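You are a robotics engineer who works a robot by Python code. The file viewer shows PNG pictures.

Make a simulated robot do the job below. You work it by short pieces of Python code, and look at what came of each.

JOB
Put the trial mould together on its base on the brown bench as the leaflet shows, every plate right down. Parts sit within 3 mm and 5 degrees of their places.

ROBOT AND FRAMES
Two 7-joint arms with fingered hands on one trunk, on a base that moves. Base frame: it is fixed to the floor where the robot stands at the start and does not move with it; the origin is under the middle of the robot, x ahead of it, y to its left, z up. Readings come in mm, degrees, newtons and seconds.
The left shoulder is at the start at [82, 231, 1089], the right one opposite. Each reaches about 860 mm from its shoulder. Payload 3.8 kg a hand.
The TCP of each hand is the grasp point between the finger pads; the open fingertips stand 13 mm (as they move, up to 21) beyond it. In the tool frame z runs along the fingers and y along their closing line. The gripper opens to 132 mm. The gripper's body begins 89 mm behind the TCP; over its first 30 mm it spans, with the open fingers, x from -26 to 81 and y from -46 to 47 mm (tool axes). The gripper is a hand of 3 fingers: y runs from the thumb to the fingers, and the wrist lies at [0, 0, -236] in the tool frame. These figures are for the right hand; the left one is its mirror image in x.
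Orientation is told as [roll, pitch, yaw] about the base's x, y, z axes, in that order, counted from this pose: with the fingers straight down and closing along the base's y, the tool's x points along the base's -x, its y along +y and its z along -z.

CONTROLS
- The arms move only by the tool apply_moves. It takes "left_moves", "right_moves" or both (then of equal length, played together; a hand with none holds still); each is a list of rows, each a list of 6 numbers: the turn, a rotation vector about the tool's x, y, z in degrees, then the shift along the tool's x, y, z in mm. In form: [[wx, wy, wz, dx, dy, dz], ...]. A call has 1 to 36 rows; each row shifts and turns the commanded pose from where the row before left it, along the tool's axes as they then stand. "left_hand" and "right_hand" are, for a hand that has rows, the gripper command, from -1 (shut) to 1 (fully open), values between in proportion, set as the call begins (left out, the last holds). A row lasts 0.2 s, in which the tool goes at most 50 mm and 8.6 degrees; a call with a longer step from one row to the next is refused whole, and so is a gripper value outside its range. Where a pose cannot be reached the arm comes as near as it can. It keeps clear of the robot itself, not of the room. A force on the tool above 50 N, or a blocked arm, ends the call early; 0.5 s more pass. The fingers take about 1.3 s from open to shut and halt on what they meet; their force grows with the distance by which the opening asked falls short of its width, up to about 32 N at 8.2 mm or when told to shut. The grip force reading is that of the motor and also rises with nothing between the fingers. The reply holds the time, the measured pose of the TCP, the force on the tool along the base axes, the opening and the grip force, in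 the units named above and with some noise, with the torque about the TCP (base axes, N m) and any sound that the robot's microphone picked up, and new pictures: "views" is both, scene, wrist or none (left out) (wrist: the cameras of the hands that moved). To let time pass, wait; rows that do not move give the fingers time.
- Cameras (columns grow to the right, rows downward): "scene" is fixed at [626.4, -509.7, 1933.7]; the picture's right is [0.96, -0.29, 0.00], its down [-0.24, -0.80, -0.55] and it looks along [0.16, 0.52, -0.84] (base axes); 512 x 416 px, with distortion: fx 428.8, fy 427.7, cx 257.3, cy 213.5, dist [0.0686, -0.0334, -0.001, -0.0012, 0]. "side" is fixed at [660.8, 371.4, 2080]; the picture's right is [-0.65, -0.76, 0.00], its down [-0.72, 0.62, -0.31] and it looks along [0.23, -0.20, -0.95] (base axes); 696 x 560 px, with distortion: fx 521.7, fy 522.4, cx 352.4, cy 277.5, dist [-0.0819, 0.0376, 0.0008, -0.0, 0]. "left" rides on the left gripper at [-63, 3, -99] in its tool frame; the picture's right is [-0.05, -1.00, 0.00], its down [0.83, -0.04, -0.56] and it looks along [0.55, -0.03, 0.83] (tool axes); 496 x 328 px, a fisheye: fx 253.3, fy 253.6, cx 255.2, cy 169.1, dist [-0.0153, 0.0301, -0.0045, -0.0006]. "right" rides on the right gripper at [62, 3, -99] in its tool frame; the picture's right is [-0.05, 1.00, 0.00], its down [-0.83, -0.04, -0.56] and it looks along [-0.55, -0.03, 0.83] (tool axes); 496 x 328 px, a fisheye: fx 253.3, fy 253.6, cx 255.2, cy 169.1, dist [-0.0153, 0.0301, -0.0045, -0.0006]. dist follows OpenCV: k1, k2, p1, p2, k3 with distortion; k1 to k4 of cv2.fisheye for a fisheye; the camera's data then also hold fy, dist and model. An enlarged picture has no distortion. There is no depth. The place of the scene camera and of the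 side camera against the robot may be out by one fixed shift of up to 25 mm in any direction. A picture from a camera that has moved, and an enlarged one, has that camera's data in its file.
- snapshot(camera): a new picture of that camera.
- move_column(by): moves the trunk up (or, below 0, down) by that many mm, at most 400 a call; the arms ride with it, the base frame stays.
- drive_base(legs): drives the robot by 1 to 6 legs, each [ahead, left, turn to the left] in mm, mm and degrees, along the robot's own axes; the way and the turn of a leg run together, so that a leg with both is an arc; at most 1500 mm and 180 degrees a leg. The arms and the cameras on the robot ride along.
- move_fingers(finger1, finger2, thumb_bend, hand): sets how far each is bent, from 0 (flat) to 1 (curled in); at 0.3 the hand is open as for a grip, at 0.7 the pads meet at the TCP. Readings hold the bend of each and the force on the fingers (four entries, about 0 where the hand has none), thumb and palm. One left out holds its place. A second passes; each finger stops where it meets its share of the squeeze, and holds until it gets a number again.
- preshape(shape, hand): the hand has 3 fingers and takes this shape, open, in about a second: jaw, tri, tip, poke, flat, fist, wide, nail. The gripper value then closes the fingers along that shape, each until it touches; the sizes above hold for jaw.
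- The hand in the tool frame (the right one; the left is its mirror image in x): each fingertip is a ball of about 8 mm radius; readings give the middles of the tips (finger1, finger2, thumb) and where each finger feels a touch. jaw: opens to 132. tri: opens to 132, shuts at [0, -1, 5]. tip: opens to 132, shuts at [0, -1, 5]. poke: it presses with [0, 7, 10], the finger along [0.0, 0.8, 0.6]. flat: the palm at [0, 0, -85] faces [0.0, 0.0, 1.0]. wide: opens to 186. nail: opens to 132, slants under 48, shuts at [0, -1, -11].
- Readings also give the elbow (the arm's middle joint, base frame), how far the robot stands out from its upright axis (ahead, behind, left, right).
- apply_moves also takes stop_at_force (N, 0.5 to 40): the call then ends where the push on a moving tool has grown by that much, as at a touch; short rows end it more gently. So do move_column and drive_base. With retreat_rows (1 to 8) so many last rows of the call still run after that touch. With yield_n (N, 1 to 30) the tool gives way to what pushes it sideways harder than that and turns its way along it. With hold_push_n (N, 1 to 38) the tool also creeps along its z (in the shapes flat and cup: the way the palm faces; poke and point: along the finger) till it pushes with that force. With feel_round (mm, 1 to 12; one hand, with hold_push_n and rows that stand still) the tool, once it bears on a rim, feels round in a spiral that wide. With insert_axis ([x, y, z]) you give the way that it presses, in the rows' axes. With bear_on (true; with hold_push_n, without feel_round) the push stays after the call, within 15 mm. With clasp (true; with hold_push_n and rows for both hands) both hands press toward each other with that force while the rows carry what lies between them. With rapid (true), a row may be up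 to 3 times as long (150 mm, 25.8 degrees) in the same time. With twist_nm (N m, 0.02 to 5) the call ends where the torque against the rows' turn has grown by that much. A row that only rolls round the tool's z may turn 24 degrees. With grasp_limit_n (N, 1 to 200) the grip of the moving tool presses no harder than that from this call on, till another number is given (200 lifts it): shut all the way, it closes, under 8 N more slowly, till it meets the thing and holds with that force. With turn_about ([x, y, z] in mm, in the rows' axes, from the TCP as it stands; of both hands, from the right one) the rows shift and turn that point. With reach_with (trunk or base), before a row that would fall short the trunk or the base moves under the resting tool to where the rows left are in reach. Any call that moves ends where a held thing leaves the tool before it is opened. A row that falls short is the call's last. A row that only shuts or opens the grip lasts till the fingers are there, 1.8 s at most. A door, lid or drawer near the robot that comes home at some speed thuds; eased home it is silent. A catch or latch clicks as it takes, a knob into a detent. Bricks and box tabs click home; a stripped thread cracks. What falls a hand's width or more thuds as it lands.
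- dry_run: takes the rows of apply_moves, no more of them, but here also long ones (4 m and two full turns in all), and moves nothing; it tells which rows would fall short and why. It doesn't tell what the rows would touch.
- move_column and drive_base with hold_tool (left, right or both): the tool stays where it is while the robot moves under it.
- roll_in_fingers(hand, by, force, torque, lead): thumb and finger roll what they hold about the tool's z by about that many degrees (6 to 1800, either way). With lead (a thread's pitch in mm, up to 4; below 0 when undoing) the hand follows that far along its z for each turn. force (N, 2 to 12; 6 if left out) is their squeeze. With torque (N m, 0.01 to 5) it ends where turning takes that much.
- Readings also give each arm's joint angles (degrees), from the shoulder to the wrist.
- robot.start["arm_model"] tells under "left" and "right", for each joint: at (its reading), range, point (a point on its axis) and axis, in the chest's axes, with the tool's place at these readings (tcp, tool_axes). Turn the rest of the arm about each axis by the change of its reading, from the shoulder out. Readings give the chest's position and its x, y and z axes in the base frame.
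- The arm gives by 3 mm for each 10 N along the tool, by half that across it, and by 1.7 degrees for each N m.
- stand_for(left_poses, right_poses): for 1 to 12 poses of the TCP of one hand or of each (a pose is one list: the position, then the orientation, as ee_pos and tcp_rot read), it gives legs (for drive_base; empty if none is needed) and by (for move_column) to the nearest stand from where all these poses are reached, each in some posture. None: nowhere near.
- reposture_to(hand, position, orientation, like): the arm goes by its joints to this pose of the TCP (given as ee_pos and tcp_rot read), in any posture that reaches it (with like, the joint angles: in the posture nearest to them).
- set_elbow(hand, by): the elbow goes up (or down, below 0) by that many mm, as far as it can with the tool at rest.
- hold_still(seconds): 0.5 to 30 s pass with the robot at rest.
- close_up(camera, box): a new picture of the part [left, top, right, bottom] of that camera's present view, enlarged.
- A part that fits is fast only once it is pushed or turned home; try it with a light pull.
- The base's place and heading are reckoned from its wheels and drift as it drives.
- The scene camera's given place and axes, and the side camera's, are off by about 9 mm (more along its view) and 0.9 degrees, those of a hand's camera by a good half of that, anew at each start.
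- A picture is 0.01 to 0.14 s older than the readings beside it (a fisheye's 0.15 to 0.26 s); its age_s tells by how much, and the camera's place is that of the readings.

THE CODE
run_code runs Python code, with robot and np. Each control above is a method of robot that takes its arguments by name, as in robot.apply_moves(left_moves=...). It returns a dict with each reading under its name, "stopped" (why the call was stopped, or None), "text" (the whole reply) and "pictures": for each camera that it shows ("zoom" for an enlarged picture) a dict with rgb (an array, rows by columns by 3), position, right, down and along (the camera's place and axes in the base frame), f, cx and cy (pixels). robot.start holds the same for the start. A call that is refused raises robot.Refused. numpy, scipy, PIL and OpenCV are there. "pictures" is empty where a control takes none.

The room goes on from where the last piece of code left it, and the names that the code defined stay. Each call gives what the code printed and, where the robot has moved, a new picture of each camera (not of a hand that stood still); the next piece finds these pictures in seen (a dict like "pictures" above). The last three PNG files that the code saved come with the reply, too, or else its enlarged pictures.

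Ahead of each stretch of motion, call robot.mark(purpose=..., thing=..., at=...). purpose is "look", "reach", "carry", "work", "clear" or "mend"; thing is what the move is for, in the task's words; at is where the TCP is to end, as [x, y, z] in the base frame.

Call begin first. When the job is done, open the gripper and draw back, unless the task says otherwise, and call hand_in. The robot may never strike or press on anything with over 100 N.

Request:
begin()

```text
The code runs in /workdir/runs/start0.
time: 0.0
left_ee_pos: [408.0, 161.5, 1226.2]
left_tcp_rot: [-0.1, 0.1, 0.1]
left_contact_force: [-0.1, 0.4, -0.5]
left_wrist_torque: [0.02, -0.01, -0.02]
left_gripper_width: 131.9
left_grip_force: 0.1
left_shape: jaw
left_bend: [0.3, 0.3, 0.3]
left_finger forces: [0.0, 0.0, 0.0, 0.0, 0.0, 0.1]
left_fingertips: [[-11.7, 73.8, 6.1], [12.4, 74.3, 5.0], [-1.0, -75.4, 3.6]]
left_joint angles: [167.2, 66.2, -91.4, 84.1, -45.6, 115.2, -29.9]
left_elbow: [261.0, 378.8, 1320.0]
right_ee_pos: [370.9, -235.5, 1169.7]
right_tcp_rot: [0.1, 0.0, -0.1]
right_contact_force: [1.1, -0.1, 0.9]
right_wrist_torque: [-0.02, 0.02, -0.01]
right_gripper_width: 131.9
right_grip_force: 0.0
right_shape: jaw
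right_bend: [0.3, 0.3, 0.3]
right_finger forces: [0.1, 0.1, 0.0, 0.1, 0.0, 0.0]
right_fingertips: [[12.6, 73.9, 5.0], [-11.9, 73.6, 5.1], [0.2, -75.4, 3.7]]
right_joint angles: [158.6, 83.6, -82.1, 104.1, 132.4, -115.2, -26.5]
right_elbow: [233.7, -456.8, 1262.7]
trunk travel left (down, up): [-367.0, 114.0]
robot x, y, heading: [-0.5, 2.2, 0.1]
stands out: [496.0, 280.0, 448.0, 526.0]
chest position: [42.5, -0.2, 1067.0]
chest axes: [[0.8869, 0.0, -0.462], [0.0, 1.0, 0.0], [0.462, 0.0, 0.8869]]
at 0 s; pictures: scene, right, left, side
```

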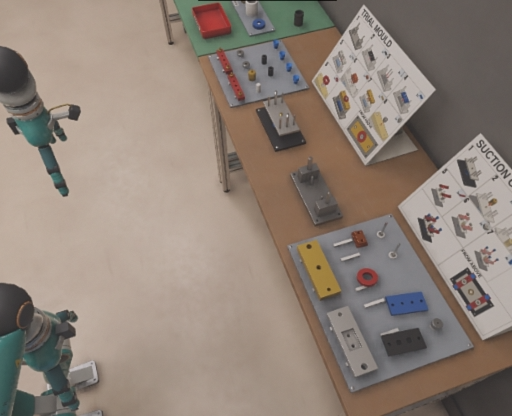

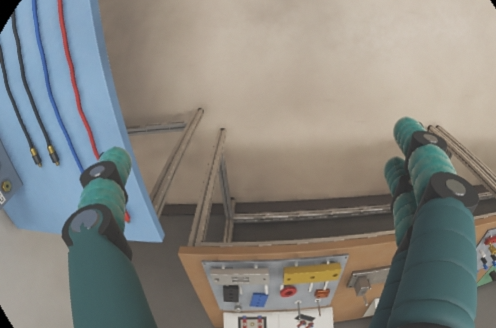

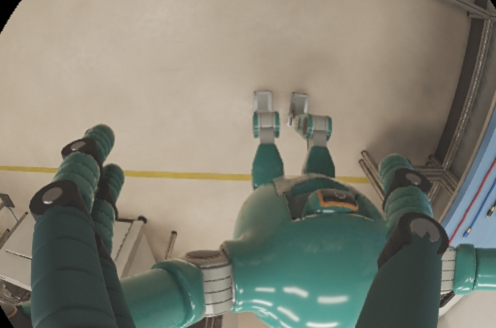

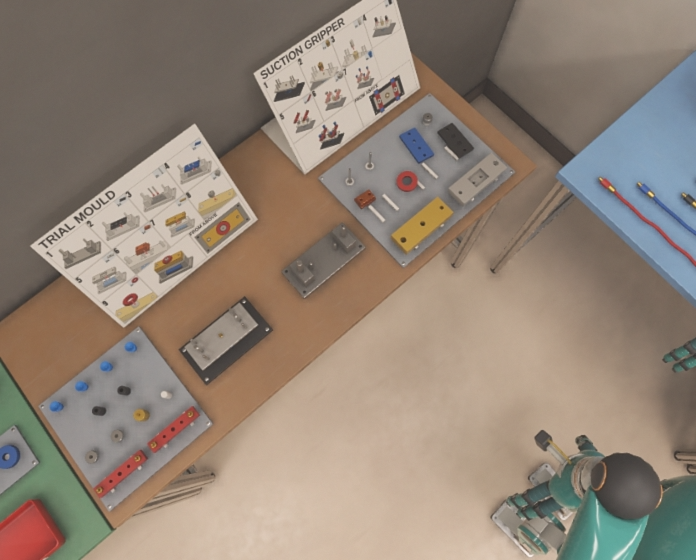

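```python
from PIL import Image
import cv2
def save(p,name):
    Image.fromarray(np.asarray(p['rgb']).astype('uint8')).save(name)
print(robot.start.keys())
for k,v in robot.start['pictures'].items(): print(k,{a:b for a,b in v.items() if a!='rgb'})
r=robot.close_up(camera='side',box=[20,115,270,335]); save(r['pictures']['zoom'],'a.png'); print(r['text'])
print({a:b for a,b in r['pictures']['zoom'].items() if a!='rgb'}, r['pictures']['zoom']['rgb'].shape)
r=robot.close_up(camera='scene',box=[305,0,445,170]); save(r['pictures']['zoom'],'b.png')
r=robot.close_up(camera='side',box=[270,80,530,310]); save(r['pictures']['zoom'],'c.png')
print(robot.start['arm_model'])
```

```text
dict_keys(['stopped', 'text', 'time', 'left_ee_pos', 'left_tcp_rot', 'left_contact_force', 'left_wrist_torque', 'left_gripper_width', 'left_grip_force', 'left_shape', 'left_bend', 'left_finger forces', 'left_fingertips', 'left_joint angles', 'left_elbow', 'right_ee_pos', 'right_tcp_rot', 'right_contact_force', 'right_wrist_torque', 'right_gripper_width', 'right_grip_force', 'right_shape', 'right_bend', 'right_finger forces', 'right_fingertips', 'right_joint angles', 'right_elbow', 'trunk travel left (down, up)', 'robot x, y, heading', 'stands out', 'chest position', 'chest axes', 'pictures', 'arm_model'])
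scene {'position': array([ 626.4, -509.7, 1933.7]), 'right': array([ 0.9564, -0.2919,  0.    ]), 'down': array([-0.2444, -0.8007, -0.547 ]), 'along': array([ 0.1597,  0.5232, -0.8371]), 'f': 428.8, 'cx': 257.3, 'cy': 213.5, 'fy': 427.7, 'dist': array([ 0.0686, -0.0334, -0.001 , -0.0012,  0.    ]), 'model': 'radial', 'age_s': 0.122}
right {'position': array([ 308.2, -231.5, 1267.8]), 'right': array([ 5.270e-02,  9.986e-01, -7.000e-04]), 'down': array([ 0.8308, -0.0435,  0.5549]), 'along': array([ 0.5541, -0.0299, -0.8319]), 'f': 253.3, 'cx': 255.2, 'cy': 169.1, 'fy': 253.6, 'dist': array([-0.0153,  0.0301, -0.0045, -0.0006]), 'model': 'fisheye', 'age_s': 0.189}
left {'position': array([ 471. ,  167.5, 1324.3]), 'right': array([ 0.0534, -0.9986,  0.0015]), 'down': array([-0.8305, -0.0436,  0.5553]), 'along': array([-0.5545, -0.031 , -0.8316]), 'f': 253.3, 'cx': 255.2, 'cy': 169.1, 'fy': 253.6, 'dist': array([-0.0153,  0.0301, -0.0045, -0.0006]), 'model': 'fisheye', 'age_s': 0.193}
side {'position': array([ 660.8,  371.4, 2080. ]), 'right': array([-0.653 , -0.7574,  0.    ]), 'down': array([-0.7206,  0.6212, -0.3079]), 'along': array([ 0.2332, -0.2011, -0.9514]), 'f': 521.7, 'cx': 352.4, 'cy': 277.5, 'fy': 522.4, 'dist': array([-0.0819,  0.0376,  0.0008, -0.    ,  0.    ]), 'model': 'radial', 'age_s': 0.113}
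2.47 times; it has an f, cx and cy of its own
{'position': array([ 660.8,  371.4, 2080. ]), 'right': array([-0.653 , -0.7574,  0.    ]), 'down': array([-0.7206,  0.6212, -0.3079]), 'along': array([ 0.2332, -0.2011, -0.9514]), 'f': 1291.0, 'cx': 875.8, 'cy': 416.1, 'age_s': 0.113} (562, 696, 3)
{'left': {'at': [167.24, 66.22, -91.4, 84.13, -45.59, 115.16, -29.91], 'range': [[-66.0, 170.0], [-23.0, 147.0], [-147.0, 147.0], [2.0, 144.0], [-164.0, 164.0], [-115.0, 115.0], [-172.0, 172.0]], 'point': [[20.0, 173.9, 0.0], [24.5, 231.0, 38.5], [38.5, 282.5, 119.2], [76.8, 377.7, 322.3], [100.0, 321.3, 401.2], [141.3, 162.8, 520.0], [166.7, 162.7, 471.3]], 'axis': [[0.0, -0.9553, -0.2955], [-0.9753, -0.0653, 0.211], [-0.1448, -0.5323, -0.8341], [0.9709, 0.0859, -0.2234], [-0.2044, 0.7834, -0.587], [0.7684, 0.4999, 0.3996], [-0.462, 0.0013, 0.8869]], 'slides': [False, False, False, False, False, False, False], 'tcp': [250.5, 162.5, 310.4], 'tool_axes': [[-0.8869, -0.0014, -0.462], [-0.0007, 1.0, -0.0018], [0.462, -0.0013, -0.8869]]}, 'right': {'at': [158.64, 83.65, -82.15, 104.11, 132.39, -115.16, -26.51], 'range': [[-66.0, 170.0], [-23.0, 147.0], [-147.0, 147.0], [2.0, 144.0], [-164.0, 164.0], [-115.0, 115.0], [-172.0, 172.0]], 'point': [[20.0, -173.9, 0.0], [27.4, -231.3, 37.6], [41.5, -305.4, 98.2], [80.4, -459.2, 261.4], [101.4, -399.4, 338.4], [134.2, -235.5, 452.5], [159.6, -235.5, 403.7]], 'axis': [[0.0, -0.9553, 0.2955], [0.9313, -0.1076, -0.348], [0.1455, -0.7659, 0.6263], [-0.9682, 0.02, 0.2494], [0.1619, 0.8099, 0.5638], [0.7936, -0.4464, 0.4134], [0.462, 0.0, -0.8869]], 'slides': [False, False, False, False, False, False, False], 'tcp': [243.4, -235.5, 242.8], 'tool_axes': [[-0.8869, 0.0, -0.462], [0.0, 1.0, 0.0], [0.462, 0.0, -0.8869]]}}
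at 0 s; pictures: a.png, b.png, c.png
```

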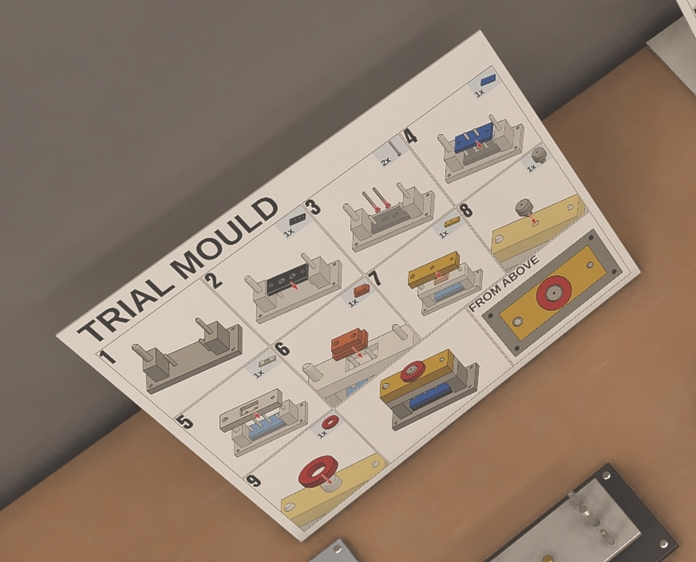

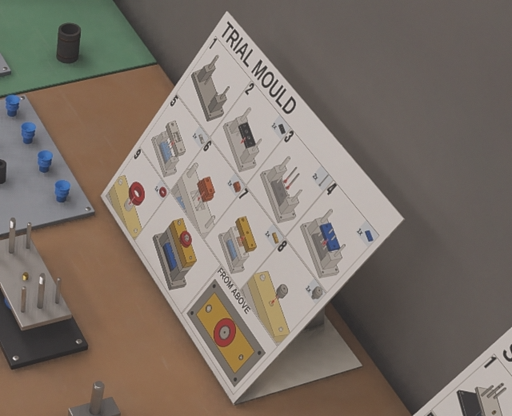

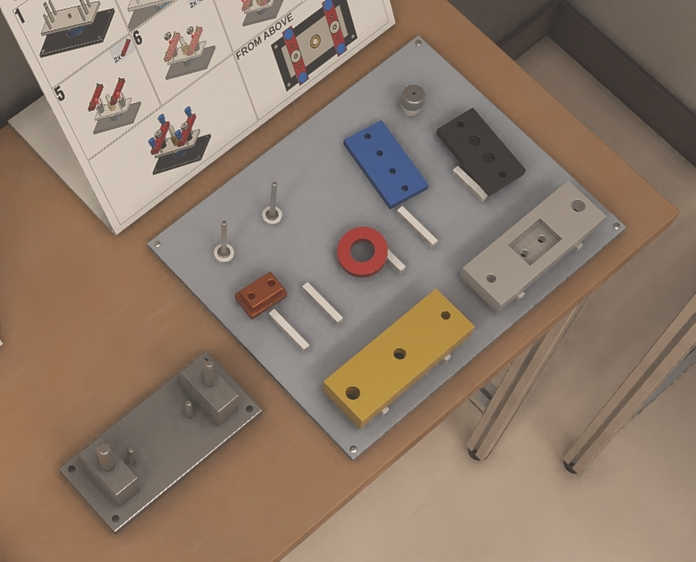

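```python
def zoom(cam,box,name=None):
    r=robot.close_up(camera=cam,box=[int(b) for b in box]); p=r['pictures']['zoom']
    if name: save(p,name)
    return p
zoom('side',[45,195,160,290],'a.png')
zoom('side',[125,140,240,235],'b.png')
zoom('side',[90,235,205,330],'c.png')
```

```text
at 0 s; pictures: a.png, b.png, c.png
```

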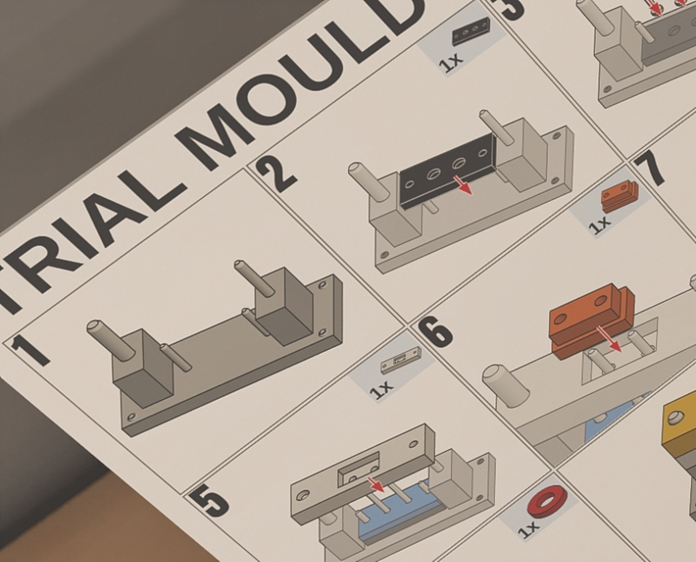

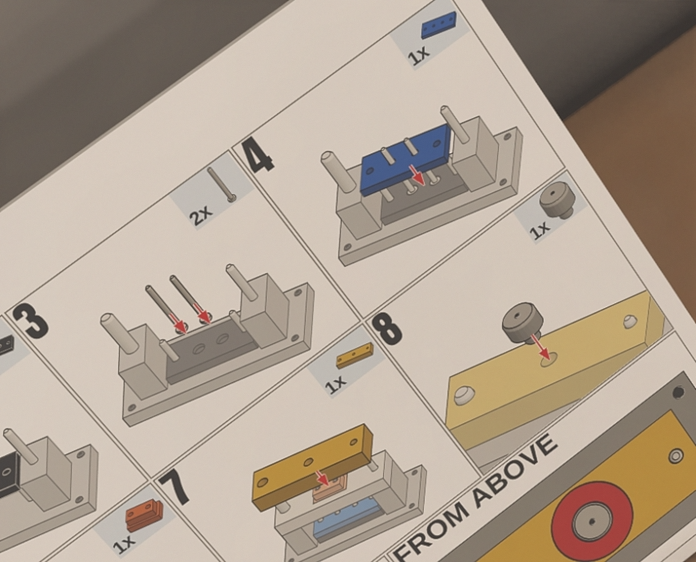

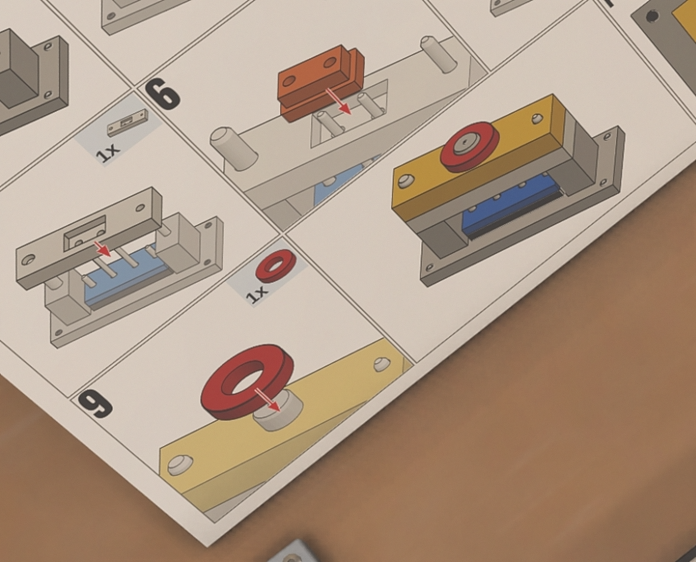

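```python
zoom('side',[145,175,260,270],'a.png')
zoom('side',[268,210,383,305],'b.png')
zoom('scene',[275,145,360,230],'c.png')
```

```text
at 0 s; pictures: a.png, b.png, c.png
```

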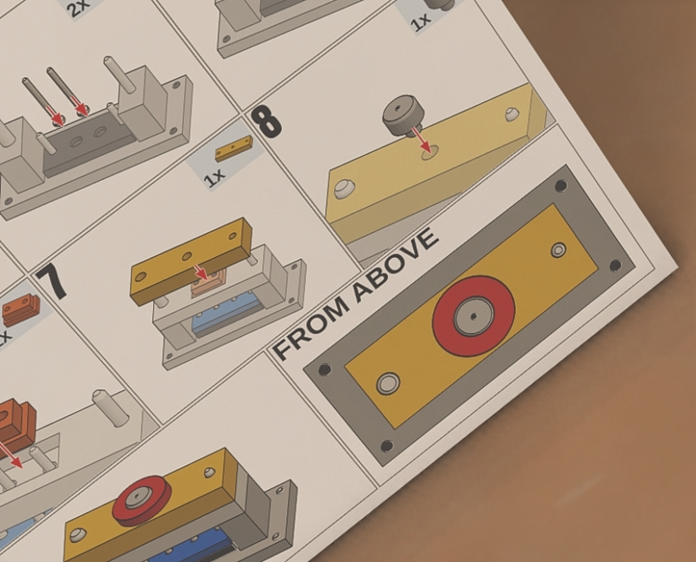

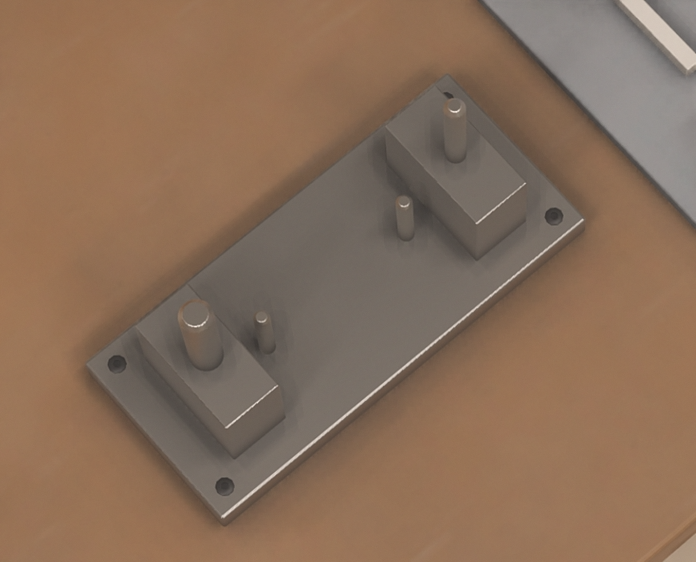

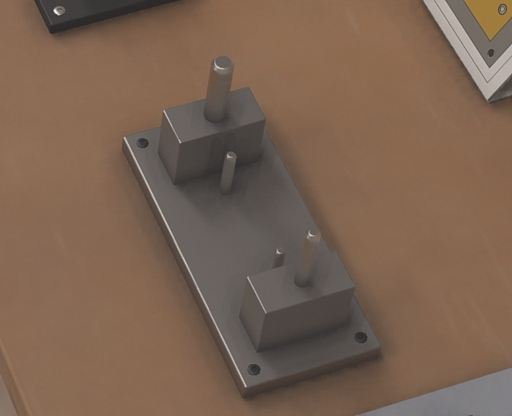

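```python
zoom('side',[335,140,450,235],'a.png')
zoom('side',[390,100,505,195],'b.png')
zoom('side',[380,175,495,270],'c.png')
```

```text
at 0 s; pictures: a.png, b.png, c.png
```

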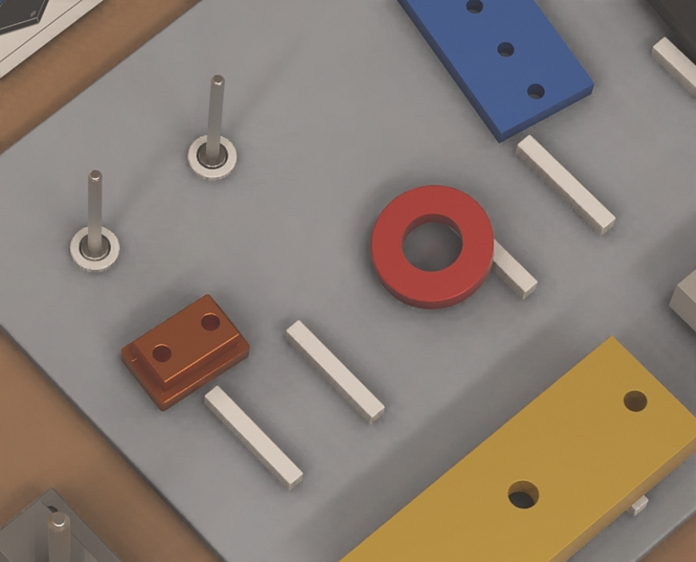

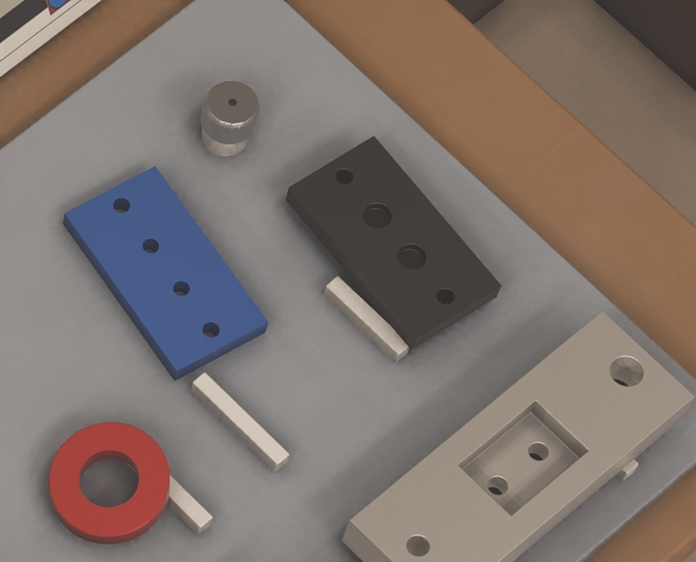

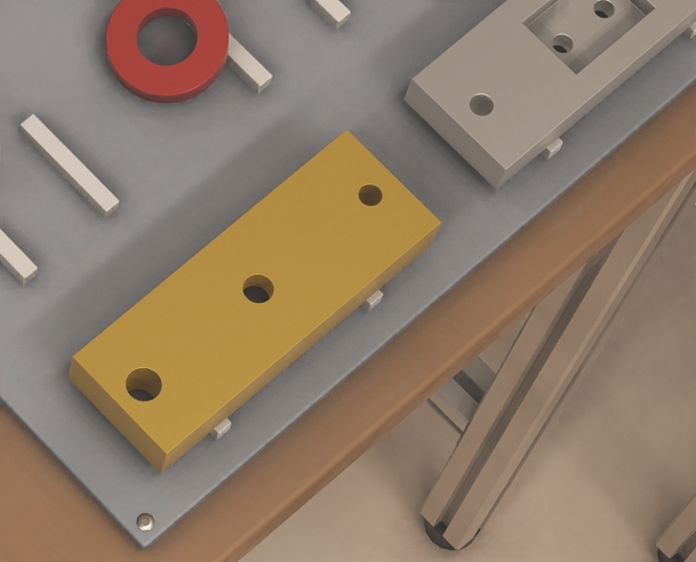

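```python
zoom('scene',[325,210,410,295],'a.png')
zoom('scene',[365,275,455,365],'b.png')
zoom('scene',[280,225,400,385],'c.png')
```

```text
at 0 s; pictures: a.png, b.png, c.png
```

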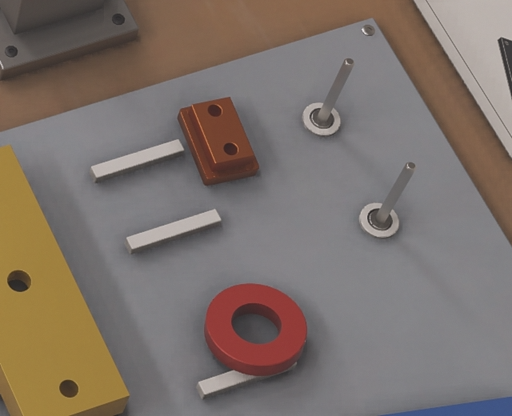

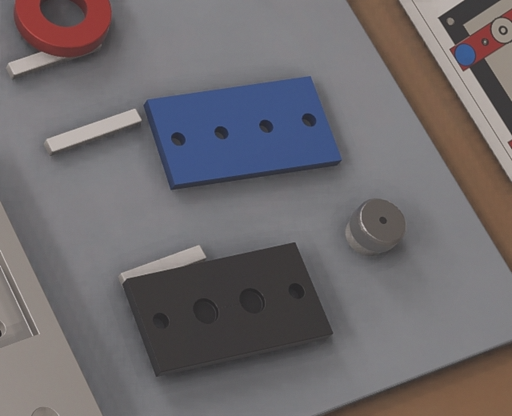

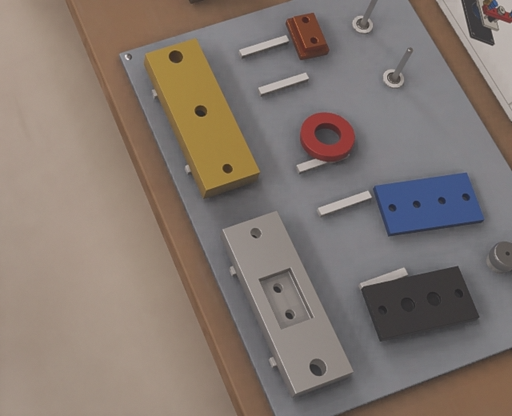

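```python
from scipy.spatial.transform import Rotation as Rot
from scipy.optimize import least_squares
np.set_printoptions(precision=2,suppress=True,linewidth=160)
Z={}
Z['s_base']=zoom('side',[268,210,383,305]); Z['c_base']=zoom('scene',[275,145,360,230])
Z['s_a']=zoom('side',[335,140,450,235]); Z['s_b']=zoom('side',[390,100,505,195]); Z['s_c']=zoom('side',[380,175,495,270])
Z['c_a']=zoom('scene',[325,210,410,295]); Z['c_b']=zoom('scene',[365,275,455,365]); Z['c_c']=zoom('scene',[280,225,400,385])
def camR(p): 
    M=np.array([p['right'],p['down'],p['along']]).T
    u,s,vt=np.linalg.svd(M); return u@vt
def nrm(p,uv):
    if 'model' not in p or p.get('dist') is None:
        return np.array([(uv[0]-p['cx'])/p['f'],(uv[1]-p['cy'])/p.get('fy',p['f']),1.])
    K=np.array([[p['f'],0,p['cx']],[0,p['fy'],p['cy']],[0,0,1.]])
    pt=np.array([[uv]],float)
    q=cv2.fisheye.undistortPoints(pt,K,np.array(p['dist'])) if p['model']=='fisheye' else cv2.undistortPoints(pt,K,np.array(p['dist']))
    return np.array([q[0,0,0],q[0,0,1],1.])
def ray(p,uv):
    d=camR(p)@nrm(p,uv); return np.array(p['position'],float),d/np.linalg.norm(d)
def tri(rays):
    A=np.zeros((3,3));b=np.zeros(3)
    for o,d in rays:
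        M=np.eye(3)-np.outer(d,d);A+=M;b+=M@o
    X=np.linalg.solve(A,b)
    return X,[np.linalg.norm(np.cross(X-o,d)) for o,d in rays]
for k,p in Z.items(): print(k,p['f'],p['cx'],p['cy'],p['rgb'].shape)
F={
'thick_top':(('s_base',(196,314)),('c_base',(223,63))),
'thin_top':(('s_base',(455,105)),('c_base',(313,235))),
'sp1_top':(('s_base',(262,317)),('c_base',(231,155))),
'sp2_top':(('s_base',(404,201)),('c_base',(280,251))),
'bh_nl':(('s_base',(224,486)),('c_base',(142,143))),
'bh_nr':(('s_base',(553,216)),('c_base',(254,369))),
'ris1_a':(('s_base',(226,428)),('c_base',(162,111))),
'ris2_a':(('s_base',(476,223)),('c_base',(247,277))),
'ris2_b':(('s_base',(525,183)),('c_base',(265,313))),
'pin1_top':(('s_a',(95,174)),('c_a',(349,62))),
'pin2_top':(('s_a',(218,79)),('c_a',(411,166))),
'pin1_bot':(('s_a',(95,248)),('c_a',(322,119))),
'pin2_bot':(('s_a',(212,157)),('c_a',(379,220))),
'ins_h1':(('s_a',(161,354)),('c_a',(214,110))),
'ins_h2':(('s_a',(210,322)),('c_a',(230,149))),
'ring':(('s_a',(432,242)),('c_a',(256,323))),
'y_mid':(('s_c',(258,289)),('c_a',(18,281))),
'y_small':(('s_c',(370,195)),('c_a',(68,388))),
'y_big':(('s_c',(143,384)),('c_c',(175,57))),
'g_small':(('s_b',(418,545)),('c_c',(255,233))),
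'g_big':(('s_b',(626,371)),('c_c',(317,367))),
'bl1':(('s_b',(211,330)),('c_b',(178,138))),
'bl2':(('s_b',(181,288)),('c_b',(221,132))),
'bl3':(('s_b',(151,246)),('c_b',(266,126))),
'bl4':(('s_b',(121,205)),('c_b',(309,120))),
'bk1':(('s_b',(445,296)),('c_b',(161,321))),
'bk2':(('s_b',(412,256)),('c_b',(205,311))),
'bk3':(('s_b',(377,215)),('c_b',(252,301))),
'bk4':(('s_b',(344,176)),('c_b',(296,291))),
'bush':(('s_b',(232,102)),('c_b',(383,220))),
'tray_c':(('s_c',(146,521)),('c_c',(128,57))),
'bar1':(('s_a',(295,477)),('c_a',(94,169))),
'bar4':(('s_b',(282,458)),('c_b',(48,144))),
}
for k,v in F.items():
    X,e=tri([ray(Z[a],uv) for a,uv in v]); print(k,X,np.round(e,1))
```

```text
s_base 3078.9 507.4 399.5 (562, 696, 3)
c_base 2097.6 -37.6 335.2 (416, 512, 3)
s_a 3051.7 111.1 810.5 (562, 696, 3)
s_b 3003.9 -206.9 1037.8 (562, 696, 3)
s_c 3057.1 -154.6 605.5 (562, 696, 3)
c_a 2099.6 -280.6 16.9 (416, 512, 3)
c_b 1995.0 -446.8 -283.9 (416, 512, 3)
c_c 1122.5 40.7 -30.2 (416, 512, 3)
thick_top [1014.79  210.6  1002.15] [10.4 10.4]
thin_top [1018.27   82.55  998.85] [9.4 9.4]
sp1_top [1015.56  183.76  947.99] [10.3 10.3]
sp2_top [1017.4   110.41  946.79] [9.8 9.8]
bh_nl [981.09 233.87 912.11] [11.4 11.4]
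bh_nr [985.62  59.91 909.41] [9.1 9.1]
ris1_a [986.93 223.63 953.27] [11.3 11.3]
ris2_a [990.65  95.98 951.31] [9.6 9.6]
ris2_b [991.34  70.22 950.67] [9.3 9.3]
pin1_top [1135.35  -34.62  971.93] [8. 8.]
pin2_top [1136.98 -102.33  971.24] [7.2 7.2]
pin1_bot [1135.54  -34.3   910.07] [7.8 7.8]
pin2_bot [1136.86 -101.65  909.21] [7.2 7.2]
ins_h1 [1073.72  -18.03  924.39] [8.2 8.2]
ins_h2 [1071.8   -43.46  923.99] [8. 8.]
ring [1041.72 -141.99  918.64] [6.8 6.8]
y_mid [927.86 -87.2  929.77] [7.5 7.5]
y_small [ 929.37 -151.26  929.66] [6.7 6.7]
y_big [926.46 -23.12 930.22] [8.7 8.7]
g_small [ 930.59 -217.52  925.5 ] [6.3 6.3]
g_big [ 933.35 -345.42  925.11] [4.7 4.7]
bl1 [1069.3  -228.41  912.79] [5.7 5.7]
bl2 [1092.9  -232.3   913.61] [6. 6.]
bl3 [1117.24 -236.47  914.2 ] [5.8 5.8]
bl4 [1141.07 -240.28  914.66] [6. 6.]
bk1 [1013.33 -315.9   918.12] [4.9 4.9]
bk2 [1036.69 -318.1   919.55] [5.1 5.1]
bk3 [1061.71 -320.59  920.11] [5. 5.]
bk4 [1085.3  -322.74  921.16] [5.1 5.1]
bush [1141.37 -304.81  932.02] [5.2 5.2]
tray_c [888.32   6.   899.62] [8.8 8.8]
bar1 [999.34 -27.63 911.85] [8.1 8.1]
bar4 [1003.08 -210.1   909.37] [6.6 6.6]
at 0 s; pictures: 022_zoom.png, 023_zoom.png, 024_zoom.png
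```

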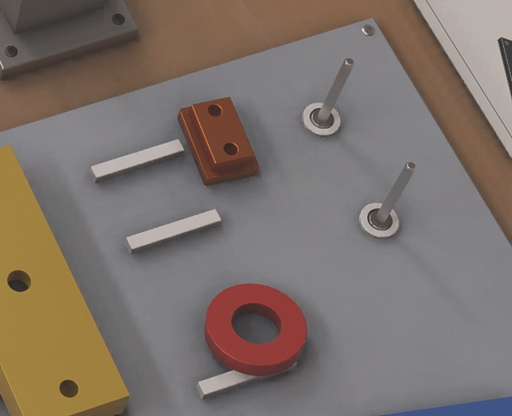

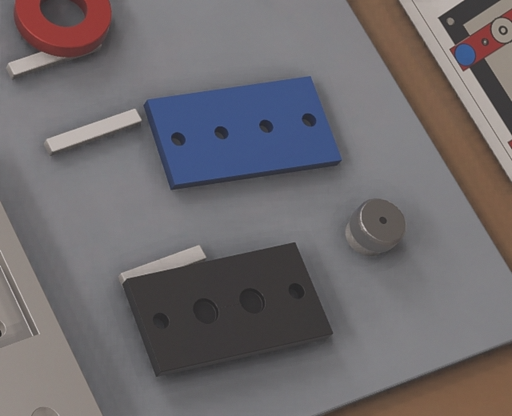

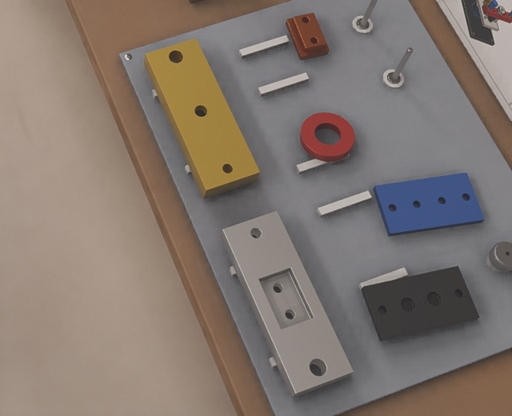

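```python
Z['r0']=zoom('right',[190,245,410,328],'a.png')
Z['c_lh']=zoom('scene',[10,110,110,210],'b.png')
Z['s_rh']=zoom('side',[490,420,620,560],'c.png')
```

```text
at 0 s; pictures: a.png, b.png, c.png
```

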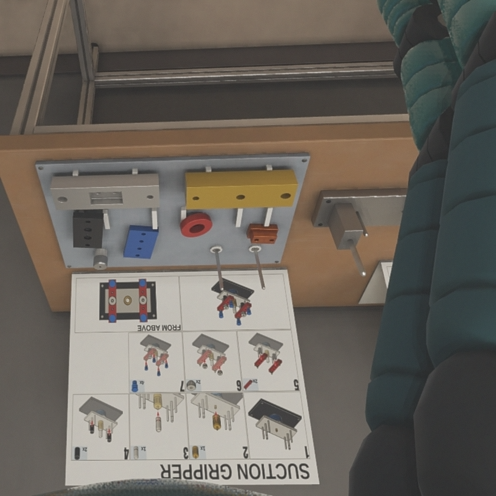

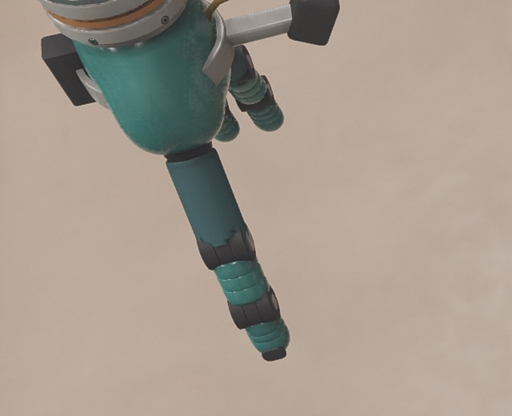

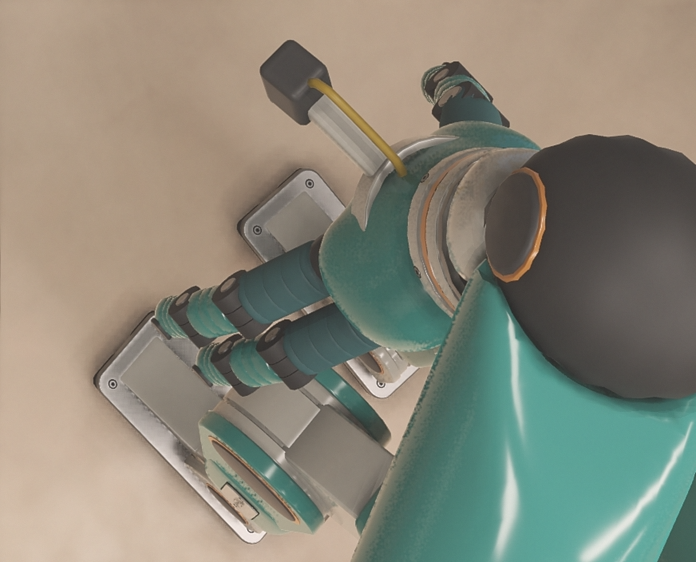

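```python
Z['r0a']=zoom('right',[195,250,285,315],'a.png')
Z['r0b']=zoom('right',[275,245,385,315],'b.png')
Z['c_tray']=zoom('scene',[280,205,480,400],'c.png')
print({a:b for a,b in Z['r0a'].items() if a!='rgb'})
```

```text
{'position': array([ 308.2, -231.5, 1267.8]), 'right': array([ 0.05,  1.  , -0.  ]), 'down': array([ 0.83, -0.04,  0.55]), 'along': array([ 0.55, -0.03, -0.83]), 'f': 1214.3, 'cx': 333.4, 'cy': -356.7, 'age_s': 0.189}
at 0 s; pictures: a.png, b.png, c.png
```

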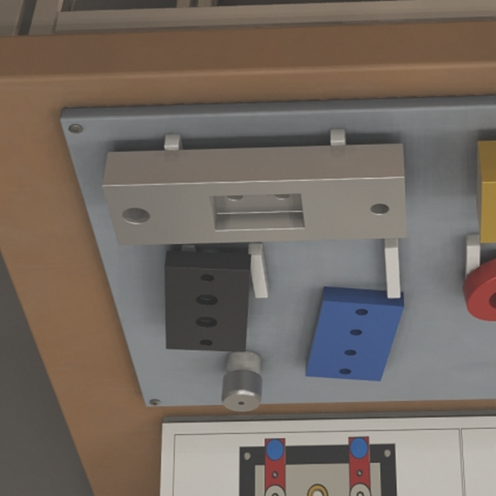

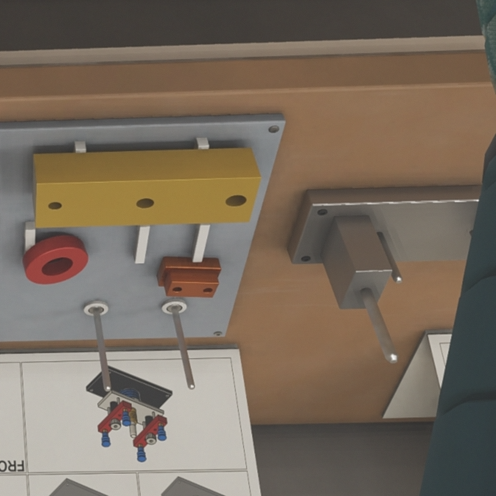

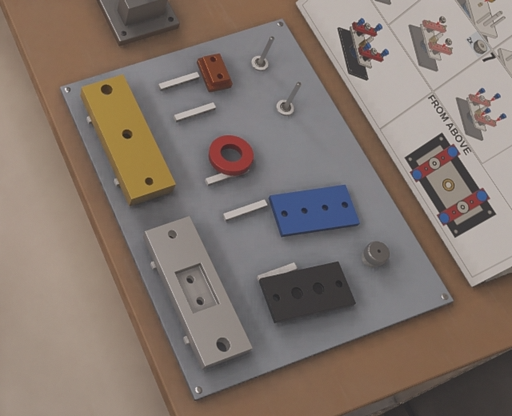

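```python
Z['s_tray']=zoom('side',[300,85,520,275],'a.png')
F={k:list(v) for k,v in F.items()}
def add(k,pic,uv): F.setdefault(k,[]).append((pic,uv))
for k,uv in dict(g_big=(136,215),g_small=(380,209),bk1=(207,277),bk2=(207,299),bk3=(206,322),bk4=(205,342),bl1=(361,311),bl2=(356,332),bl3=(350,352),bl4=(345,371),bush=(241,403),tray_nr=(75,128),tray_fr=(154,402)).items(): add(k,'r0a',uv)
for k,uv in dict(y_small=(55,205),y_mid=(145,203),y_big=(236,200),tray_c=(273,129),tray_fl=(218,334),ins_h1=(207,290),ins_h2=(179,291),pin1_top=(191,386),pin2_top=(108,389),pin1_bot=(174,308),pin2_bot=(96,309),thin_top=(393,358),sp2_top=(399,280),bh_nr=(322,212),bh_fr=(306,259),ring=(57,266)).items(): add(k,'r0b',uv)
add('tray_nr','c_tray',(198,390)); add('tray_fr','c_tray',(444,297)); add('tray_fl','c_a',(367,30)); add('bh_fr','c_base',(361,338))
def proj(p,X,R=None,o=None):
    R=camR(p) if R is None else R; o=np.array(p['position']) if o is None else o
    q=R.T@(np.array(X)-o); return np.array([p['f']*q[0]/q[2]+p['cx'],p.get('fy',p['f'])*q[1]/q[2]+p['cy']])
keys=[k for k in F if len(F[k])>=2]
X0=np.array([tri([ray(Z[a],uv) for a,uv in F[k]])[0] for k in keys])
cid=lambda a:{'s':0,'c':1,'r':2}[a[0]]
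def unpack(x): return x[:18].reshape(3,6),x[18:].reshape(-1,3)
def res(x):
    C,X=unpack(x); out=[]; P=dict(zip(keys,X))
    for k in keys:
        for a,uv in F[k]:
            c=C[cid(a)]; p=Z[a]
            out+=list((proj(p,P[k],Rot.from_rotvec(np.radians(c[:3])).as_matrix()@camR(p),p['position']+c[3:])-uv)/1.2)
    out+=list(C[0,:3]/.6)+list(C[1,:3]/.6)+list(C[2,:3]/.35)+list(C[2,3:]/3)
    out+=list((C[0,3:]-C[1,3:])/9)+list((C[0,3:]+C[1,3:])/2/14)
    for g in (['tray_c','tray_nr','tray_fr','tray_fl'],['bh_nl','bh_nr','bh_fr'],['y_big','y_mid','y_small'],['g_big','g_small'],['pin1_top','pin2_top'],['sp1_top','sp2_top']):
        for k in g[1:]: out.append((P[k][2]-P[g[0]][2])/.3)
    for a,b in (('pin1_top','pin1_bot'),('pin2_top','pin2_bot')): out+=list((P[a]-P[b])[:2]/.5)
    return np.array(out)
s=least_squares(res,np.r_[np.zeros(18),X0.ravel()],loss='soft_l1')
C,X=unpack(s.x); print(C,np.sqrt(np.mean(s.fun**2)))
W0=dict(zip(keys,X)); C0=C.copy()
for k in keys: print(k,W0[k])
```

```text
[[ -0.07   0.43  -0.08 -12.73  -6.08  -0.16]
 [ -0.54   0.38  -1.58 -11.81  -8.02   1.58]
 [ -0.2   -0.44   0.25   0.43   0.29  -0.03]] 0.35533395776707527
thick_top [1013.74  197.43  972.77]
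thin_top [1015.     66.61  971.5 ]
sp1_top [1013.85  169.89  917.29]
sp2_top [1014.47   94.88  917.29]
bh_nl [979.15 221.47 880.88]
bh_nr [980.56  43.5  880.86]
ris1_a [985.23 210.96 923.29]
ris2_a [986.58  80.42 923.32]
ris2_b [986.84  54.13 923.02]
pin1_top [1134.23  -54.89  940.53]
pin2_top [1134.7  -123.93  940.57]
pin1_bot [1134.17  -54.81  877.13]
pin2_bot [1134.58 -123.76  876.59]
ins_h1 [1070.44  -37.28  893.8 ]
ins_h2 [1067.62  -62.74  895.15]
ring [1035.28 -163.14  890.1 ]
y_mid [ 918.77 -105.23  906.11]
y_small [ 919.35 -170.38  906.11]
y_big [918.52 -39.96 906.11]
g_small [ 919.82 -237.62  902.42]
g_big [ 920.67 -367.89  902.38]
bl1 [1062.62 -252.07  883.03]
bl2 [1086.99 -256.33  883.34]
bl3 [1112.15 -261.09  883.08]
bl4 [1136.83 -265.41  882.87]
bk1 [1003.44 -339.78  891.74]
bk2 [1027.64 -342.56  891.96]
bk3 [1053.39 -345.67  892.02]
bk4 [1077.89 -348.58  891.83]
bush [1136.29 -331.35  901.04]
tray_c [879.64 -10.05 875.34]
bar1 [993.24 -45.85 883.91]
bar4 [ 994.42 -231.82  882.67]
tray_nr [ 881.93 -399.25  875.34]
tray_fr [1190.82 -397.46  875.32]
tray_fl [1188.87   -7.99  875.35]
bh_fr [1049.49   43.41  880.89]
at 0 s; pictures: a.png
```

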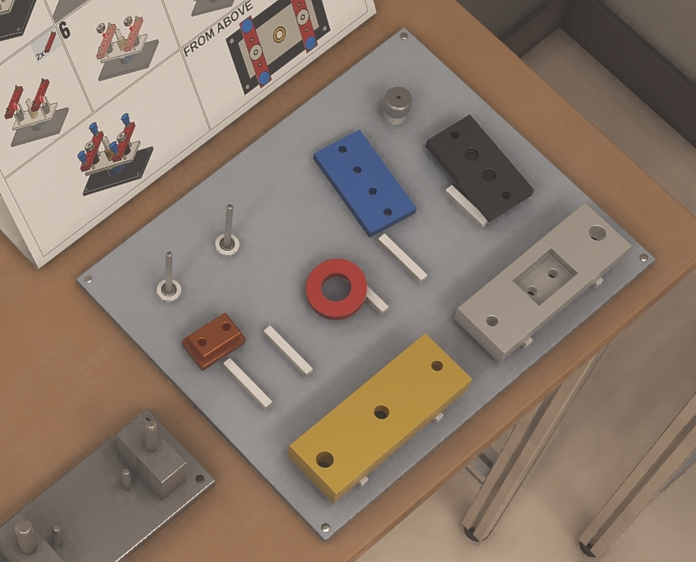

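```python
poses=[[1040.6,-344,895,0,0,-6.7],[1100,-258.7,888,0,0,-10.2],[1134,-55,930,0,0,0],[920,-302.7,895,0,0,-89.6],[920,-302.7,1020,0,0,-89.6],[919,-105,898,0,0,-89.6],[1136,-331,898,0,0,-10],[1136,-331,1020,0,0,-10],[1014,132,893,0,0,-89.5],[1014,132,1040,0,0,-89.5],[1014,132,930,0,0,90.5],[1014,132,1040,0,0,90.5]]
r=robot.stand_for(right_poses=poses); print(r['text'])
def onplane(p,uv,z,c=None):
    R=camR(p);o=np.array(p['position'],float)
    if c is not None: R=Rot.from_rotvec(np.radians(c[:3])).as_matrix()@R;o=o+c[3:]
    d=R@nrm(p,uv); return o+d*(z-o[2])/d[2]
sp=robot.start['pictures']
for n,uv in dict(blue=(557,173),blue2=(696,303),edge1=(535,170),edge2=(115,527),leafL=(124,326),leafR=(257,219),leaf2L=(306,174),leaf2R=(420,104)).items(): print(n,onplane(sp['side'],uv,870,C0[0]))
for n,a,b in (('leaf1 top R',(195,124),(435,90)),('leaf1 top L',(31,246),(364,6)),('leaf2 top L',(253,76),(481,135))):
    rs=[]
    for p,uv,c in ((sp['side'],a,C0[0]),(sp['scene'],b,C0[1])):
        d=Rot.from_rotvec(np.radians(c[:3])).as_matrix()@camR(p)@nrm(p,uv); rs.append((p['position']+c[3:],d/np.linalg.norm(d)))
    print(n,tri(rs))
```

```text
legs: [[675.0, 0.0, 0.0]]
by: 100.0
blue [ 800.66 -492.39  870.  ]
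blue2 [ 329.03 -494.28  870.  ]
edge1 [ 845.02 -453.35  870.  ]
edge2 [842.42 866.52 870.  ]
leafL [1199.62  601.71  870.  ]
leafR [1209.76  189.6   870.  ]
leaf2L [1227.71   14.82  870.  ]
leaf2R [1192.4  -360.91  870.  ]
leaf1 top R (array([1354.65,  192.88, 1127.  ]), [np.float64(0.3521423136644407), np.float64(0.35214231366415516)])
leaf1 top L (array([1347.34,  608.09, 1122.23]), [np.float64(0.1890216638643744), np.float64(0.18902166386410307)])
leaf2 top L (array([1382.15,   19.16, 1117.33]), [np.float64(1.7644611511501085), np.float64(1.764461151150186)])
at 0 s; pictures: scene, side
```

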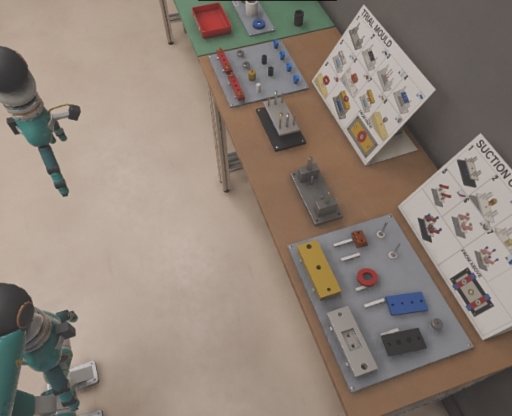

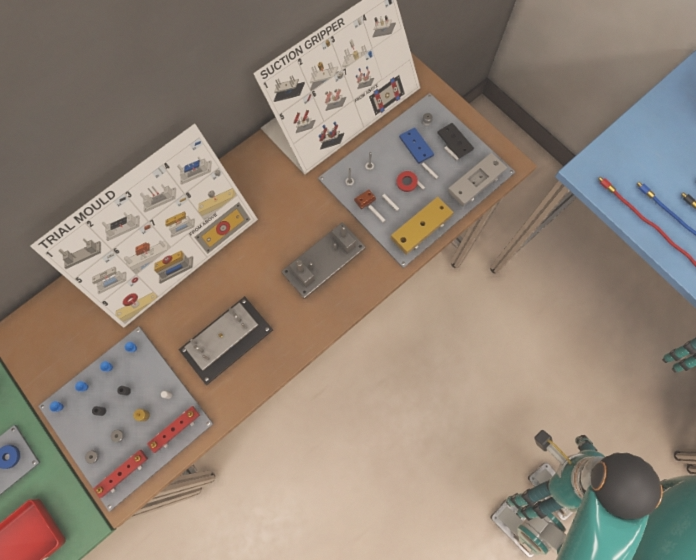

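```python
AM=robot.start['arm_model']['right']
R0=np.diag([-1.,1,-1])
def Rrpy(rpy): return Rot.from_euler('xyz',rpy,degrees=True).as_matrix()@R0
def fk(q,am=AM):
    R=np.eye(3);t=np.zeros(3);pts=[]
    for i in range(7):
        a=np.array(am['axis'][i]);p=np.array(am['point'][i]);pts.append(R@p+t)
        Ri=Rot.from_rotvec(a/np.linalg.norm(a)*np.radians(q[i]-am['at'][i])).as_matrix()
        t=R@(p-Ri@p)+t;R=R@Ri
    return R@np.array(am['tcp'])+t,R@np.array(am['tool_axes']).T,pts
CA=np.array(robot.start['chest axes']).T; CP=np.array(robot.start['chest position'])
p,R,_=fk(AM['at']); print(CA@p+CP, CA@R)
rng=np.array(AM['range'])
def ik(pose,cp,ca=CA,q0=None):
    P=ca.T@(np.array(pose[:3])-cp);Rt=ca.T@Rrpy(pose[3:])
    def f(q):
        p,R,_=fk(q); m=np.minimum(q-rng[:,0],rng[:,1]-q)
        return np.r_[p-P,Rot.from_matrix(R@Rt.T).as_rotvec()*200,0.02*np.maximum(0,30-m)]
    q0=np.clip(AM['at'] if q0 is None else q0,rng[:,0]+1,rng[:,1]-1)
    s=least_squares(f,q0,bounds=(rng[:,0],rng[:,1]),max_nfev=60)
    return s.x,np.linalg.norm(s.fun[:6]),np.minimum(s.x-rng[:,0],rng[:,1]-s.x).min()
for bx,by,dz in ((620,100,100),(620,150,100),(580,150,100),(650,150,100),(620,150,50),(620,200,100)):
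    print(bx,by,dz,[ (round(e,1),round(m)) for q,e,m in (ik(p,CP+[bx,by,dz]) for p in poses)])
for p in poses: 
    q,e,m=ik(p,CP+[620,150,100]); print(p,q,CA@fk(q)[2][3]+CP+[620,150,100])
```

```text
[ 370.55 -235.7  1169.89] [[-1.  0.  0.]
 [ 0.  1.  0.]
 [ 0.  0. -1.]]
620 100 100 [(np.float64(0.0), 32), (np.float64(0.0), 36), (np.float64(0.0), 41), (np.float64(0.0), 5), (np.float64(0.0), 7), (np.float64(17.5), 0), (np.float64(0.0), 44), (np.float64(0.0), 30), (np.float64(0.0), 30), (np.float64(0.0), 30), (np.float64(0.0), 34), (np.float64(0.0), 30)]
620 150 100 [(np.float64(0.0), 38), (np.float64(0.0), 40), (np.float64(0.0), 39), (np.float64(0.0), 11), (np.float64(0.0), 13), (np.float64(18.2), 0), (np.float64(0.0), 44), (np.float64(0.0), 30), (np.float64(0.0), 28), (np.float64(0.0), 29), (np.float64(0.0), 27), (np.float64(0.0), 29)]
580 150 100 [(np.float64(0.0), 44), (np.float64(0.0), 44), (np.float64(0.0), 40), (np.float64(0.0), 18), (np.float64(0.0), 20), (np.float64(0.0), 1), (np.float64(0.0), 41), (np.float64(0.0), 30), (np.float64(0.0), 35), (np.float64(0.0), 30), (np.float64(0.0), 35), (np.float64(0.0), 30)]
650 150 100 [(np.float64(0.0), 33), (np.float64(0.0), 34), (np.float64(0.0), 32), (np.float64(0.0), 7), (np.float64(0.0), 7), (np.float64(37.2), 0), (np.float64(0.0), 46), (np.float64(0.0), 30), (np.float64(0.0), 22), (np.float64(0.0), 24), (np.float64(0.0), 21), (np.float64(0.0), 24)]
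620 150 50 [(np.float64(0.0), 35), (np.float64(0.0), 39), (np.float64(0.0), 36), (np.float64(0.0), 11), (np.float64(0.0), 12), (np.float64(20.1), 0), (np.float64(0.0), 37), (np.float64(0.0), 24), (np.float64(0.0), 27), (np.float64(0.0), 29), (np.float64(0.0), 27), (np.float64(0.0), 29)]
620 200 100 [(np.float64(0.0), 31), (np.float64(0.0), 46), (np.float64(0.0), 39), (np.float64(0.0), 18), (np.float64(0.0), 11), (np.float64(11.2), 0), (np.float64(0.0), 41), (np.float64(0.0), 29), (np.float64(0.0), 22), (np.float64(0.0), 24), (np.float64(0.0), 21), (np.float64(0.0), 24)]
[1040.6, -344, 895, 0, 0, -6.7] [ 108.3   109.25 -101.4   105.64  100.38  -65.98  -66.77] [ 769.62 -394.07 1247.64]
[1100, -258.7, 888, 0, 0, -10.2] [103.19  95.17 -90.55 103.69  97.54 -69.31 -49.46] [ 843.71 -374.71 1225.9 ]
[1134, -55, 930, 0, 0, 0] [120.72  70.55 -95.82 104.79  99.98 -73.95 -32.26] [ 955.96 -282.52 1243.74]
[920, -302.7, 895, 0, 0, -89.6] [ 90.27 127.04 -89.98 132.5   94.43 -58.44  25.28] [ 677.56 -386.53 1285.19]
[920, -302.7, 1020, 0, 0, -89.6] [113.68 134.   -83.55 130.47 107.8  -86.54  21.09] [ 632.76 -385.54 1265.28]
[919, -105, 898, 0, 0, -89.6] [ 153.85   84.63 -147.    144.     88.82  -51.9    74.18] [ 869.09 -326.74 1320.37]
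[1136, -331, 898, 0, 0, -10] [105.51  93.26 -94.17  86.09 103.76 -70.83 -66.37] [ 853.79 -369.88 1225.44]
[1136, -331, 1020, 0, 0, -10] [ 132.16   96.07 -107.47   84.21  108.2   -85.    -68.21] [ 839.26 -364.21 1273.1 ]
[1014, 132, 893, 0, 0, -89.5] [ 138.59   40.38 -112.79  116.45  101.53  -54.05   94.86] [1007.95 -114.08 1299.33]
[1014, 132, 1040, 0, 0, -89.5] [139.91  50.33 -89.13 114.55 113.53 -78.8   89.78] [ 988.34 -162.39 1322.61]
[1014, 132, 930, 0, 0, 90.5] [129.18  45.81 -95.39 117.34  98.7  -70.33 -84.53] [1014.22 -151.28 1262.32]
[1014, 132, 1040, 0, 0, 90.5] [132.98  49.77 -80.69 114.51 109.79 -85.01 -87.73] [1000.57 -166.34 1292.3 ]
at 0 s; pictures: none, as the robot has not moved
```

```python
for bx,by,dz in ((550,100,100),(550,150,100),(520,120,100),(520,160,100),(490,150,100),(530,140,50),(530,140,0)):
    print(bx,by,dz,[ (int(round(e)),int(round(m))) for q,e,m in (ik(p,CP+[bx,by,dz]) for p in poses)])
for p in poses: 
    q,e,m=ik(p,CP+[530,140,60]); print(p,q,CA@fk(q)[2][3]+CP+[530,140,60])
```

```text
550 100 100 [(0, 46), (0, 42), (0, 39), (0, 17), (0, 19), (0, 7), (0, 38), (0, 30), (0, 44), (0, 30), (0, 39), (0, 30)]
550 150 100 [(0, 46), (0, 43), (0, 39), (0, 23), (0, 25), (0, 7), (0, 37), (0, 30), (0, 42), (0, 30), (0, 39), (0, 30)]
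520 120 100 [(0, 44), (0, 40), (0, 38), (0, 25), (0, 27), (0, 13), (0, 36), (0, 29), (0, 42), (0, 30), (0, 38), (0, 30)]
520 160 100 [(0, 44), (0, 40), (0, 36), (0, 30), (0, 30), (0, 14), (0, 35), (0, 29), (0, 46), (0, 30), (0, 38), (0, 30)]
490 150 100 [(0, 42), (0, 38), (0, 35), (0, 34), (0, 27), (0, 20), (0, 32), (0, 27), (0, 42), (0, 31), (0, 37), (0, 30)]
530 140 50 [(0, 38), (0, 36), (0, 33), (0, 25), (0, 23), (0, 11), (0, 32), (0, 26), (0, 40), (0, 28), (0, 31), (0, 28)]
530 140 0 [(0, 31), (0, 30), (0, 30), (0, 26), (0, 15), (0, 12), (0, 30), (0, 19), (0, 33), (0, 23), (0, 30), (0, 23)]
[1040.6, -344, 895, 0, 0, -6.7] [110.19  95.97 -94.26  87.43 104.41 -75.56 -69.98] [ 751.76 -382.94 1198.45]
[1100, -258.7, 888, 0, 0, -10.2] [108.83  81.89 -88.12  81.74 101.67 -78.33 -56.97] [ 819.03 -345.57 1178.72]
[1134, -55, 930, 0, 0, 0] [122.8   59.34 -93.24  78.77 105.43 -81.21 -46.26] [ 900.93 -238.57 1204.06]
[920, -302.7, 895, 0, 0, -89.6] [ 133.17  114.82 -117.15  118.78   96.69  -74.43   26.77] [ 650.7  -407.92 1207.95]
[920, -302.7, 1020, 0, 0, -89.6] [ 86.12 118.15 -50.75 113.68 112.95 -90.18  23.39] [ 636.72 -397.8  1243.89]
[919, -105, 898, 0, 0, -89.6] [101.89  88.64 -73.23 133.42  94.16 -80.95  68.5 ] [ 785.53 -368.91 1179.07]
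[1136, -331, 898, 0, 0, -10] [107.31  77.09 -86.21  59.39 103.5  -82.41 -74.52] [ 838.71 -330.6  1166.84]
[1136, -331, 1020, 0, 0, -10] [ 133.88   75.83 -112.64   53.01  117.08  -89.29  -79.81] [ 838.18 -305.65 1246.6 ]
[1014, 132, 893, 0, 0, -89.5] [129.05  42.02 -97.41  97.19 104.1  -71.54  78.06] [ 929.44 -141.26 1216.79]
[1014, 132, 1040, 0, 0, -89.5] [140.83  45.6  -90.09  91.68 116.42 -85.92  72.92] [ 903.67 -145.88 1284.43]
[1014, 132, 930, 0, 0, 90.5] [ 124.86   43.47  -85.54   96.97  101.36  -82.08 -101.15] [ 930.88 -153.12 1201.61]
[1014, 132, 1040, 0, 0, 90.5] [ 139.94   45.58  -88.8    91.67  115.64  -86.72 -106.68] [ 905.39 -146.62 1280.62]
at 0 s; pictures: none, as the robot has not moved
```

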